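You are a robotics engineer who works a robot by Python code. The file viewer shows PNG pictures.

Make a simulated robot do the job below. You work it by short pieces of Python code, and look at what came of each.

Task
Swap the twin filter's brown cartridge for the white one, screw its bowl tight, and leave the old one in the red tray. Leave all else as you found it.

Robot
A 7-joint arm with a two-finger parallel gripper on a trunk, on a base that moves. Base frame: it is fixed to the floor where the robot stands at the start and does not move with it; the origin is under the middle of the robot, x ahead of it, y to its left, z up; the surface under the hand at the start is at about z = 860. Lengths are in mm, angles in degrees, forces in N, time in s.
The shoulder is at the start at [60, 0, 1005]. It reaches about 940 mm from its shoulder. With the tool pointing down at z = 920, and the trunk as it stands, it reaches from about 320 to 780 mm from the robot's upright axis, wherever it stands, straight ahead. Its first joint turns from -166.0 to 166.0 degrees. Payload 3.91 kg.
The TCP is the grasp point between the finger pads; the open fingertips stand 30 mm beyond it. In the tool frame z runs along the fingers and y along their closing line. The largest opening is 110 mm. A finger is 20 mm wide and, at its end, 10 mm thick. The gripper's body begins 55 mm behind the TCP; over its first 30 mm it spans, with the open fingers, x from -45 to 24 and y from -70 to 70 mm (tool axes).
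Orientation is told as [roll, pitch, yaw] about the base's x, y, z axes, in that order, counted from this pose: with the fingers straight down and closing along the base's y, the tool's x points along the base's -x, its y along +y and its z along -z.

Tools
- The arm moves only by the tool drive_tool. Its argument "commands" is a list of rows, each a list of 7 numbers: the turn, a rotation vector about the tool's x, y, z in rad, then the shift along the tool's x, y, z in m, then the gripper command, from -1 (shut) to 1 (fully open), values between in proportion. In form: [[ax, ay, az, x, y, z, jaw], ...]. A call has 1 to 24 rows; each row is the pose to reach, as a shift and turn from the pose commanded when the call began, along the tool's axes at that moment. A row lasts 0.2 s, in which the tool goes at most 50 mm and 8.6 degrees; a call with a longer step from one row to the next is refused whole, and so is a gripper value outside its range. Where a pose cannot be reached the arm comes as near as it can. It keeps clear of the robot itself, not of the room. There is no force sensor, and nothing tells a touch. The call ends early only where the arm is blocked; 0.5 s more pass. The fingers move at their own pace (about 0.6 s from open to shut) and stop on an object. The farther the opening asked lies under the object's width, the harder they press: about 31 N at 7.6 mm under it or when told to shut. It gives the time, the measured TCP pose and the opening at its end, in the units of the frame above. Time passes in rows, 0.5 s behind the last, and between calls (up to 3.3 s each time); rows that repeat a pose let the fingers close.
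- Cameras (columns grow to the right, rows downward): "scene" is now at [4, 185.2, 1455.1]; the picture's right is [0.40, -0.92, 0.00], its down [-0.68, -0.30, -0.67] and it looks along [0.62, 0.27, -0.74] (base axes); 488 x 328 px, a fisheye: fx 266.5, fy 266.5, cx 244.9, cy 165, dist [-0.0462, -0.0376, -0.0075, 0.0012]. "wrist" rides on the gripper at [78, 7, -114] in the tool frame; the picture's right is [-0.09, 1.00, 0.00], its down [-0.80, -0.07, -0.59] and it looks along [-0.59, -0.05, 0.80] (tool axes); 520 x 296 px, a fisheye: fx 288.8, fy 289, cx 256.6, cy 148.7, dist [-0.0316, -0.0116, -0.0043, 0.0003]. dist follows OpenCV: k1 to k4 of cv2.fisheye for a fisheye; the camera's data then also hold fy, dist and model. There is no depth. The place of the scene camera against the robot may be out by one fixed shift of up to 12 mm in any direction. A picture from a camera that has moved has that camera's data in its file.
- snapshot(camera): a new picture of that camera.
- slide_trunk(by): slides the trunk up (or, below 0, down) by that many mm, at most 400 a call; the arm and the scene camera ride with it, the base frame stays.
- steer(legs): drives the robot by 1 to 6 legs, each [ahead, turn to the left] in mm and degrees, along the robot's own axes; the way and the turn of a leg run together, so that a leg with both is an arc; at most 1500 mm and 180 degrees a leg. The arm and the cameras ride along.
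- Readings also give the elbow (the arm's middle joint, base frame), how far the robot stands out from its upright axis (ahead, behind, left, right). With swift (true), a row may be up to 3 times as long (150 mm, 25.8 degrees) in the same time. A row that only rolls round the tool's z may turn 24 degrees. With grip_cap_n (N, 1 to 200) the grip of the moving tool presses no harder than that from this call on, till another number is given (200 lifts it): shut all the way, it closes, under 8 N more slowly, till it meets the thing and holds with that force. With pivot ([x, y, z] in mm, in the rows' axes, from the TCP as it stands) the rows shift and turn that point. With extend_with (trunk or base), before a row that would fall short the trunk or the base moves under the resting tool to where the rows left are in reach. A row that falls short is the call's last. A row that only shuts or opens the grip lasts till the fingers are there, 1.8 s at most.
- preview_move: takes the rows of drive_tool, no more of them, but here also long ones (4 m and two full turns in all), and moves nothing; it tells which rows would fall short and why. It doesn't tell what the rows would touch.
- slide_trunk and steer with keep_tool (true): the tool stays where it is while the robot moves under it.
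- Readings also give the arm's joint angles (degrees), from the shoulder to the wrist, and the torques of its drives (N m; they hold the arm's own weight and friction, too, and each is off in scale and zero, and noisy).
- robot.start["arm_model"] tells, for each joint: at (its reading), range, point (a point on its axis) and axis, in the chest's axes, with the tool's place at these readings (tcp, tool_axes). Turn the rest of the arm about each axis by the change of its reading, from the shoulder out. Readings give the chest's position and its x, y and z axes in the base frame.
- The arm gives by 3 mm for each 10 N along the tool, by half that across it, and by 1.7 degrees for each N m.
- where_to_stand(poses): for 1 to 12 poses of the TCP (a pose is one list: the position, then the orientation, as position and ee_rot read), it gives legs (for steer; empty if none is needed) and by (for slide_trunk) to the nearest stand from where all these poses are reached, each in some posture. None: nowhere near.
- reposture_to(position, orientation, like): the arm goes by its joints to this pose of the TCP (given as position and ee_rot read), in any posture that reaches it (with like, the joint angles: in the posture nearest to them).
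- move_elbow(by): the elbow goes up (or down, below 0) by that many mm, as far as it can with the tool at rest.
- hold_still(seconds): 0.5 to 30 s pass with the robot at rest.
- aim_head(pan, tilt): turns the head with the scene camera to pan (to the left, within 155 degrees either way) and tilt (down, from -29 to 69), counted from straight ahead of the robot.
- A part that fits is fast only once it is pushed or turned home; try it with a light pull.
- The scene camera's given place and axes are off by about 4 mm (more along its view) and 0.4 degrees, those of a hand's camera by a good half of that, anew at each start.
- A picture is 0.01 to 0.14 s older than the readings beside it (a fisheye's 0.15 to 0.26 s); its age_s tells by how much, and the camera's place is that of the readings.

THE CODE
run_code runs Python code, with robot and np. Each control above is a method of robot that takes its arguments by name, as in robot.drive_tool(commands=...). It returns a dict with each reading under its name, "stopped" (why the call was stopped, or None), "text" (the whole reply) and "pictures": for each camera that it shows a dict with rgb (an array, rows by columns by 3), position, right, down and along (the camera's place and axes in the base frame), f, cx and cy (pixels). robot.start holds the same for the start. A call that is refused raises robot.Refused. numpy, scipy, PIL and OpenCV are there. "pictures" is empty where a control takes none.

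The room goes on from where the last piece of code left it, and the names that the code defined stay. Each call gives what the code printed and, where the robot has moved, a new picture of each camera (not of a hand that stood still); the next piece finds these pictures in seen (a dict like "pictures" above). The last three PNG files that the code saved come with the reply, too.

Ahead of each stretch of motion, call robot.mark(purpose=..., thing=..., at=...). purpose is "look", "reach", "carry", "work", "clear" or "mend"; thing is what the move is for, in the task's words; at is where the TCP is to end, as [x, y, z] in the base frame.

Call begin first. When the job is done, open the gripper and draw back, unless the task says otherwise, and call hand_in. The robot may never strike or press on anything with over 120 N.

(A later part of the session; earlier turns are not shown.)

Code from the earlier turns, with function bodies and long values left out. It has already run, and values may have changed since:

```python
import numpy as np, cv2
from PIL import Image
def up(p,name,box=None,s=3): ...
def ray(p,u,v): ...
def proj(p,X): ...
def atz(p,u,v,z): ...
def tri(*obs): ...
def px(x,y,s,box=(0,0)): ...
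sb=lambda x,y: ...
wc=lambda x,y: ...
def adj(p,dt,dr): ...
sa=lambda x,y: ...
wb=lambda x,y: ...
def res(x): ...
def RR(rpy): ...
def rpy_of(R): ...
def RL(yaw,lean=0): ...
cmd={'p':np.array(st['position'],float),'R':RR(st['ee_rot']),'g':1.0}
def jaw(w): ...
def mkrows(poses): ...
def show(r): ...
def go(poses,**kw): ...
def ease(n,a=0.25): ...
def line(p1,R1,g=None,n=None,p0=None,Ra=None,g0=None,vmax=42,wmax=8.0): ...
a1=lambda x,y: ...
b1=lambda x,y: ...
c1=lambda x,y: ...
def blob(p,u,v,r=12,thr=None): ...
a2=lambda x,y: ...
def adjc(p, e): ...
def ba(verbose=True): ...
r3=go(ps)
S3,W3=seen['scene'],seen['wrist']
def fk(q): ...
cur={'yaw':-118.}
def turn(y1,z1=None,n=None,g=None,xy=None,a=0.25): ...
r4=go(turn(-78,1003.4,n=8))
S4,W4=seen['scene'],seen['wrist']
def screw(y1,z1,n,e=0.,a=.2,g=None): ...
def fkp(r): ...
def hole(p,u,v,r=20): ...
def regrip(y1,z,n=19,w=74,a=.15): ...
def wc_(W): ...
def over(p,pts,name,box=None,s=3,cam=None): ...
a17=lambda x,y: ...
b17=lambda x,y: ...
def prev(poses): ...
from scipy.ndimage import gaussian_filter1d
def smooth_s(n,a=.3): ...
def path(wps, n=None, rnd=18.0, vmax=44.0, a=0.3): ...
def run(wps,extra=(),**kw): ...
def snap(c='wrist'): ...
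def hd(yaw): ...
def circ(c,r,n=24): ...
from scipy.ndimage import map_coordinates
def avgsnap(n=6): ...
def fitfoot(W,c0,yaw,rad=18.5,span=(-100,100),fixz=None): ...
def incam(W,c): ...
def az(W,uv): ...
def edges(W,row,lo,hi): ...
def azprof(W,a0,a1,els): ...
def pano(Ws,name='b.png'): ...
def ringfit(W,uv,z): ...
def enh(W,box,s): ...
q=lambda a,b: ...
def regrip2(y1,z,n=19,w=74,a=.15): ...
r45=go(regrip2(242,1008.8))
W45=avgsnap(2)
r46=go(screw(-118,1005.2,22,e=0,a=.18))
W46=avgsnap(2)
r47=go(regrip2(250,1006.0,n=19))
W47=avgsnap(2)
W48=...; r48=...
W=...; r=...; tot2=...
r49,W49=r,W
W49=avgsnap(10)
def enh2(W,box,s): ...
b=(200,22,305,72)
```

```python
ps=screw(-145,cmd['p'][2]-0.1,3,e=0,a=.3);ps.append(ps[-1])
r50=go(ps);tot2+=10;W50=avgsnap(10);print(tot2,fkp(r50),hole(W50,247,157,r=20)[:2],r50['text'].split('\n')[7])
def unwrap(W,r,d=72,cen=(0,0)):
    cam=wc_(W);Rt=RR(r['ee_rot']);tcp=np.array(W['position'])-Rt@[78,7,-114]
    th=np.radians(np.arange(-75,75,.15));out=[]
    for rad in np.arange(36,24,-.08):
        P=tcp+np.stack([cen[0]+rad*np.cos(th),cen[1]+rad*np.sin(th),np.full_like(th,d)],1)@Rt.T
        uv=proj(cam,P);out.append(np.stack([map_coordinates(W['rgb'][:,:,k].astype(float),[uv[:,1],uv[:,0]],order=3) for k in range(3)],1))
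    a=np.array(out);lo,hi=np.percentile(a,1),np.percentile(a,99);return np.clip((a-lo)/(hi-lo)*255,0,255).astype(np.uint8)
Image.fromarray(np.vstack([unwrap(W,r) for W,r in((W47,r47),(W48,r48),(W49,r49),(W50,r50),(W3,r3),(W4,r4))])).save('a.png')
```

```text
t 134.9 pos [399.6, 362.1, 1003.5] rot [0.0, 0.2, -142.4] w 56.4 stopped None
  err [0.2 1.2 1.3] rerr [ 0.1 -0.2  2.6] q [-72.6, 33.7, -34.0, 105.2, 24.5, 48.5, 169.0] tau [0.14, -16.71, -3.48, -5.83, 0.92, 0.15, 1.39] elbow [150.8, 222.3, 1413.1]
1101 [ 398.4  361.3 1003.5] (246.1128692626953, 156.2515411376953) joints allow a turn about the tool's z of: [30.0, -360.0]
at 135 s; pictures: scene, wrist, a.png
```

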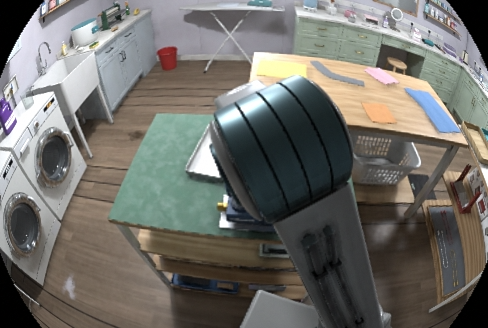

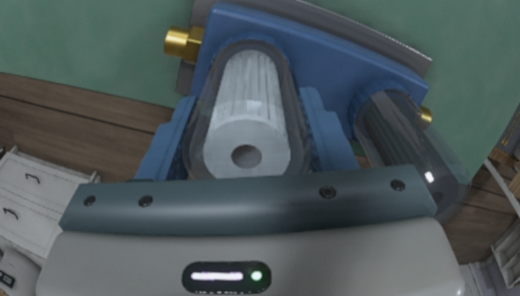

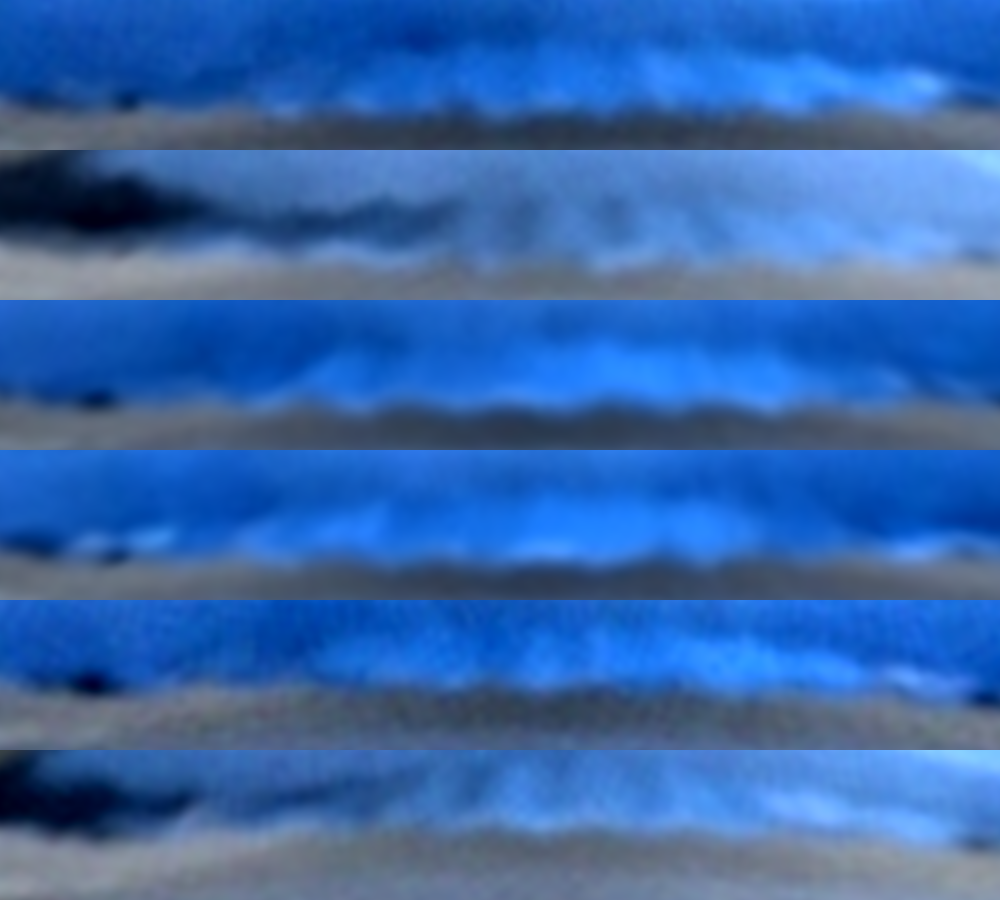

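```python
def ribs(W,r,d=72):
    cam=wc_(W);Rt=RR(r['ee_rot']);tcp=np.array(W['position'])-Rt@[78,7,-114]
    th=np.arange(-42,42.01,.25);rads=np.arange(33.5,24.5,-.05);T,Rr=np.meshgrid(np.radians(th),rads)
    P=tcp+np.stack([Rr*np.cos(T),Rr*np.sin(T),np.full_like(T,d)],-1).reshape(-1,3)@Rt.T
    uv=proj(cam,P);im=W['rgb'].astype(float)
    g=map_coordinates(im[:,:,2]-im[:,:,0],[uv[:,1],uv[:,0]],order=3).reshape(T.shape)
    dg=-np.gradient(gaussian_filter1d(g,4,axis=0),axis=0);w=np.clip(dg-0.5*dg.max(0),0,None);e=(w*rads[:,None]).sum(0)/w.sum(0)
    e0=e-np.polyval(np.polyfit(th,e,4),th)
    return th,e0
import matplotlib
try:
    matplotlib.use('Agg');import matplotlib.pyplot as plt;ok=True
except Exception: ok=False
L=(('W45',W45,r45),('W46',W46,r46),('W47',W47,r47),('W48',W48,r48),('W49',W49,r49),('W50',W50,r50),('W3',W3,r3),('W4',W4,r4))
fig,ax=plt.subplots(len(L),1,figsize=(12,11),sharex=True)
for a,(n,W,r) in zip(ax,L):
    th,e=ribs(W,r);c=(e*np.exp(-1j*2*np.pi*th/15)*np.hanning(len(th))).sum()/np.hanning(len(th)).sum()*2
    print(n,'amp',abs(c).round(2),'peak at',(-np.angle(c)/2/np.pi*15).round(1));a.plot(th,e);a.set_ylabel(n);a.grid()
plt.tight_layout();plt.savefig('a.png')
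```

```text
Traceback (most recent call last):
  File "code67", line 11, in <module>
    import matplotlib
ModuleNotFoundError: No module named 'matplotlib'
at 135 s; pictures: none, as the robot has not moved
```

```python
L=(('W45',W45,r45),('W46',W46,r46),('W47',W47,r47),('W48',W48,r48),('W49',W49,r49),('W50',W50,r50),('W3',W3,r3),('W4',W4,r4))
def plotribs(L):
    img=np.full((110*len(L),1020,3),255,np.uint8)
    for x in range(-30,31,15): cv2.line(img,(510+12*x,0),(510+12*x,img.shape[0]),(200,200,200),1)
    for i,(n,W,r) in enumerate(L):
        th,e=ribs(W,r);c=(e*np.exp(-1j*2*np.pi*th/15)*np.hanning(len(th))).sum()/np.hanning(len(th)).sum()*2
        print(n,'amp',abs(c).round(2),'peak at',(-np.angle(c)/2/np.pi*15).round(1))
        cv2.polylines(img,[np.stack([510+12*th,55+110*i-90*e],1).astype(np.int32)],False,(0,0,200),2);cv2.putText(img,n,(5,20+110*i),0,.6,(0,0,0),1)
    Image.fromarray(img).save('a.png')
plotribs(L)
```

```text
W45 amp 0.18 peak at -0.4
W46 amp 0.15 peak at 0.2
W47 amp 0.19 peak at -6.9
W48 amp 0.27 peak at -7.5
W49 amp 0.22 peak at 1.7
W50 amp 0.17 peak at 7.2
W3 amp 0.18 peak at -1.0
W4 amp 0.17 peak at -0.4
at 135 s; pictures: a.png
```

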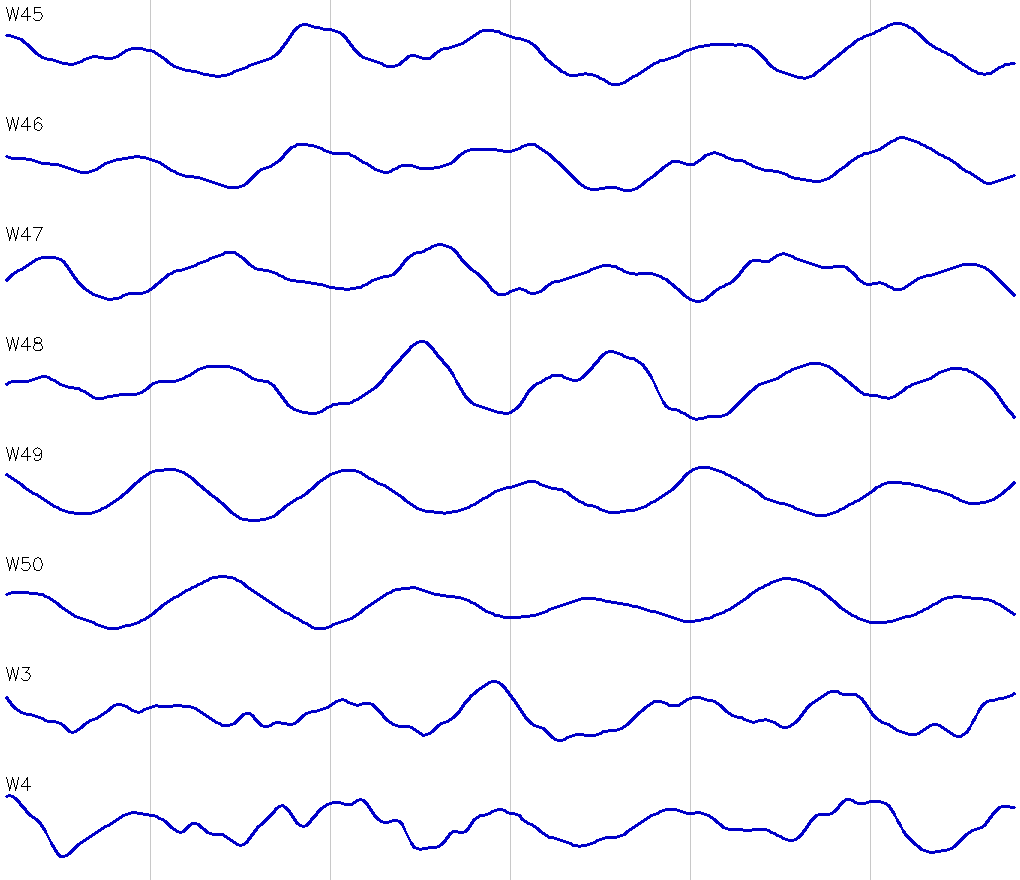

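```python
robot.mark(purpose='clear',thing='bowl',at=[385,352,1145])
p=cmd['p'].copy()
r51=go([(p,RL(-143.5),jaw(84))]);cur['yaw']=-143.5
r52=run([[p[0],p[1],1075,-134,0,92],[385,352,1145,-80,0,110]],n=13,rnd=14)
W52=avgsnap(4);S52=snap('scene')
up(S52,'a.png',(160,100,370,250),7)
Image.fromarray(enh(W52,(100,0,520,190),3.5)).save('b.png')
```

```text
t 135.8 pos [398.2, 362.5, 1003.2] rot [0.0, -0.1, -143.5] w 84.5 stopped None
  err [-1.2  1.6  1. ] rerr [-0.1  0.1  0. ] q [-74.3, 34.2, -36.1, 105.2, 26.1, 49.0, 168.9] tau [-0.36, -16.89, -3.57, -5.81, 0.04, -0.05, 0.08] elbow [146.4, 220.0, 1412.7]
t 138.6 pos [383.5, 353.2, 1145.0] rot [0.0, 0.0, -80.2] w 109.2 stopped None
  err [-1.5  1.2  0. ] rerr [ 0.   0.  -0.2] q [-74.5, 19.6, -33.8, 98.7, 11.8, 65.1, 117.4] tau [-0.06, -14.54, -1.53, -7.45, 0.04, -0.1, 0.08] elbow [123.1, 146.9, 1463.8]
  fk [ 384.   353.1 1144.7] rows 13
at 139 s; pictures: scene, wrist, a.png, b.png
```

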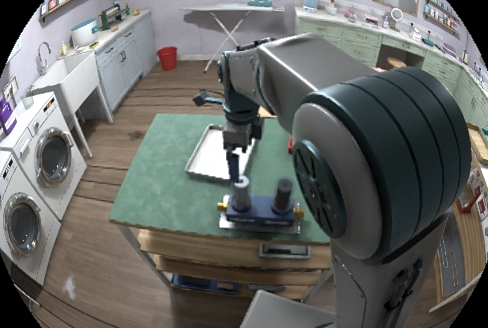

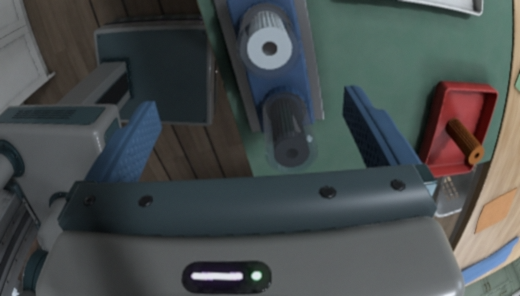

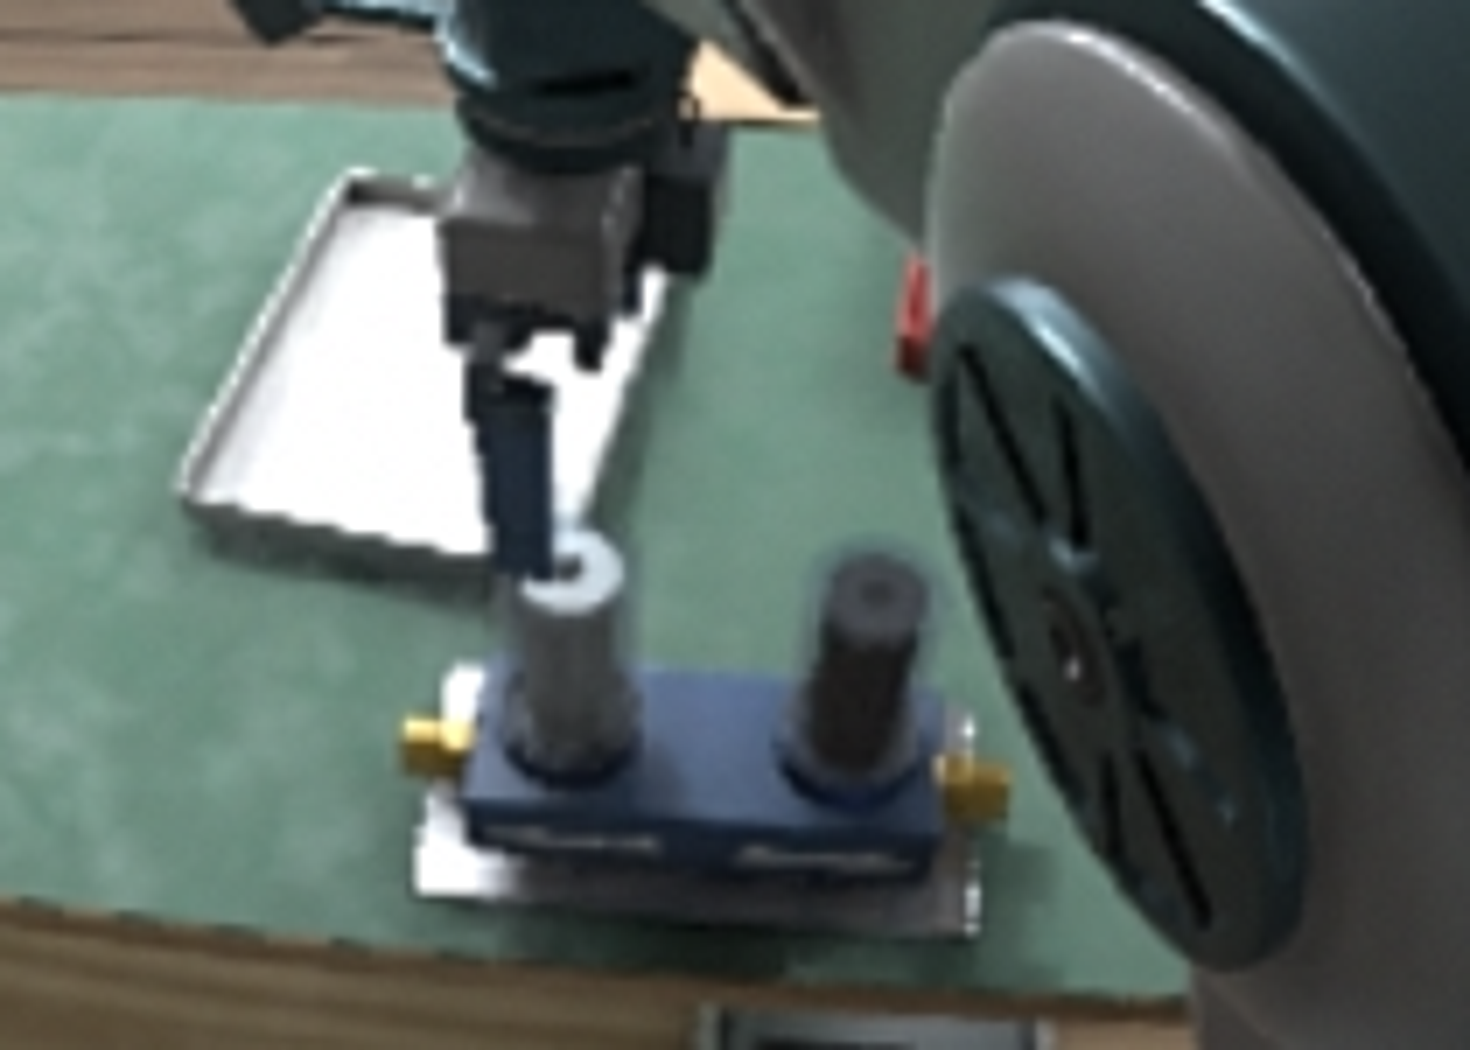

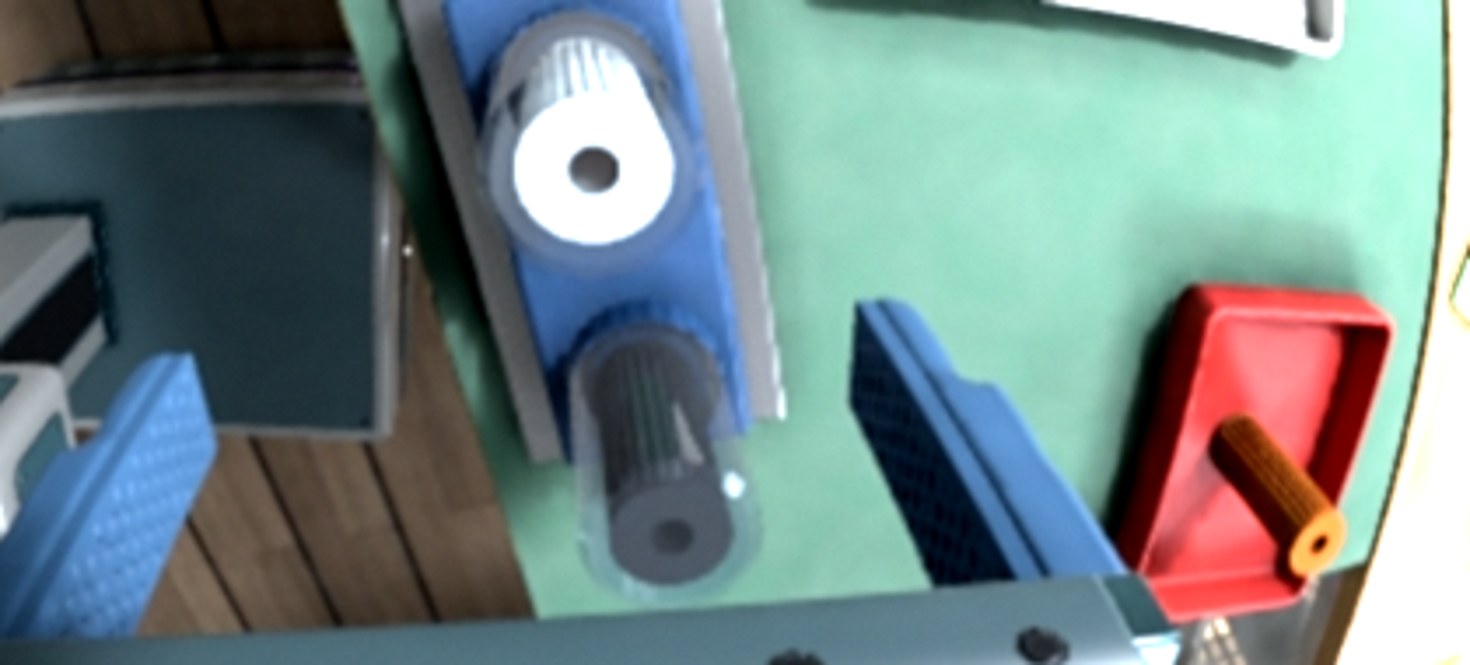

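Request:
hand_in()

```text
Handed in.
```

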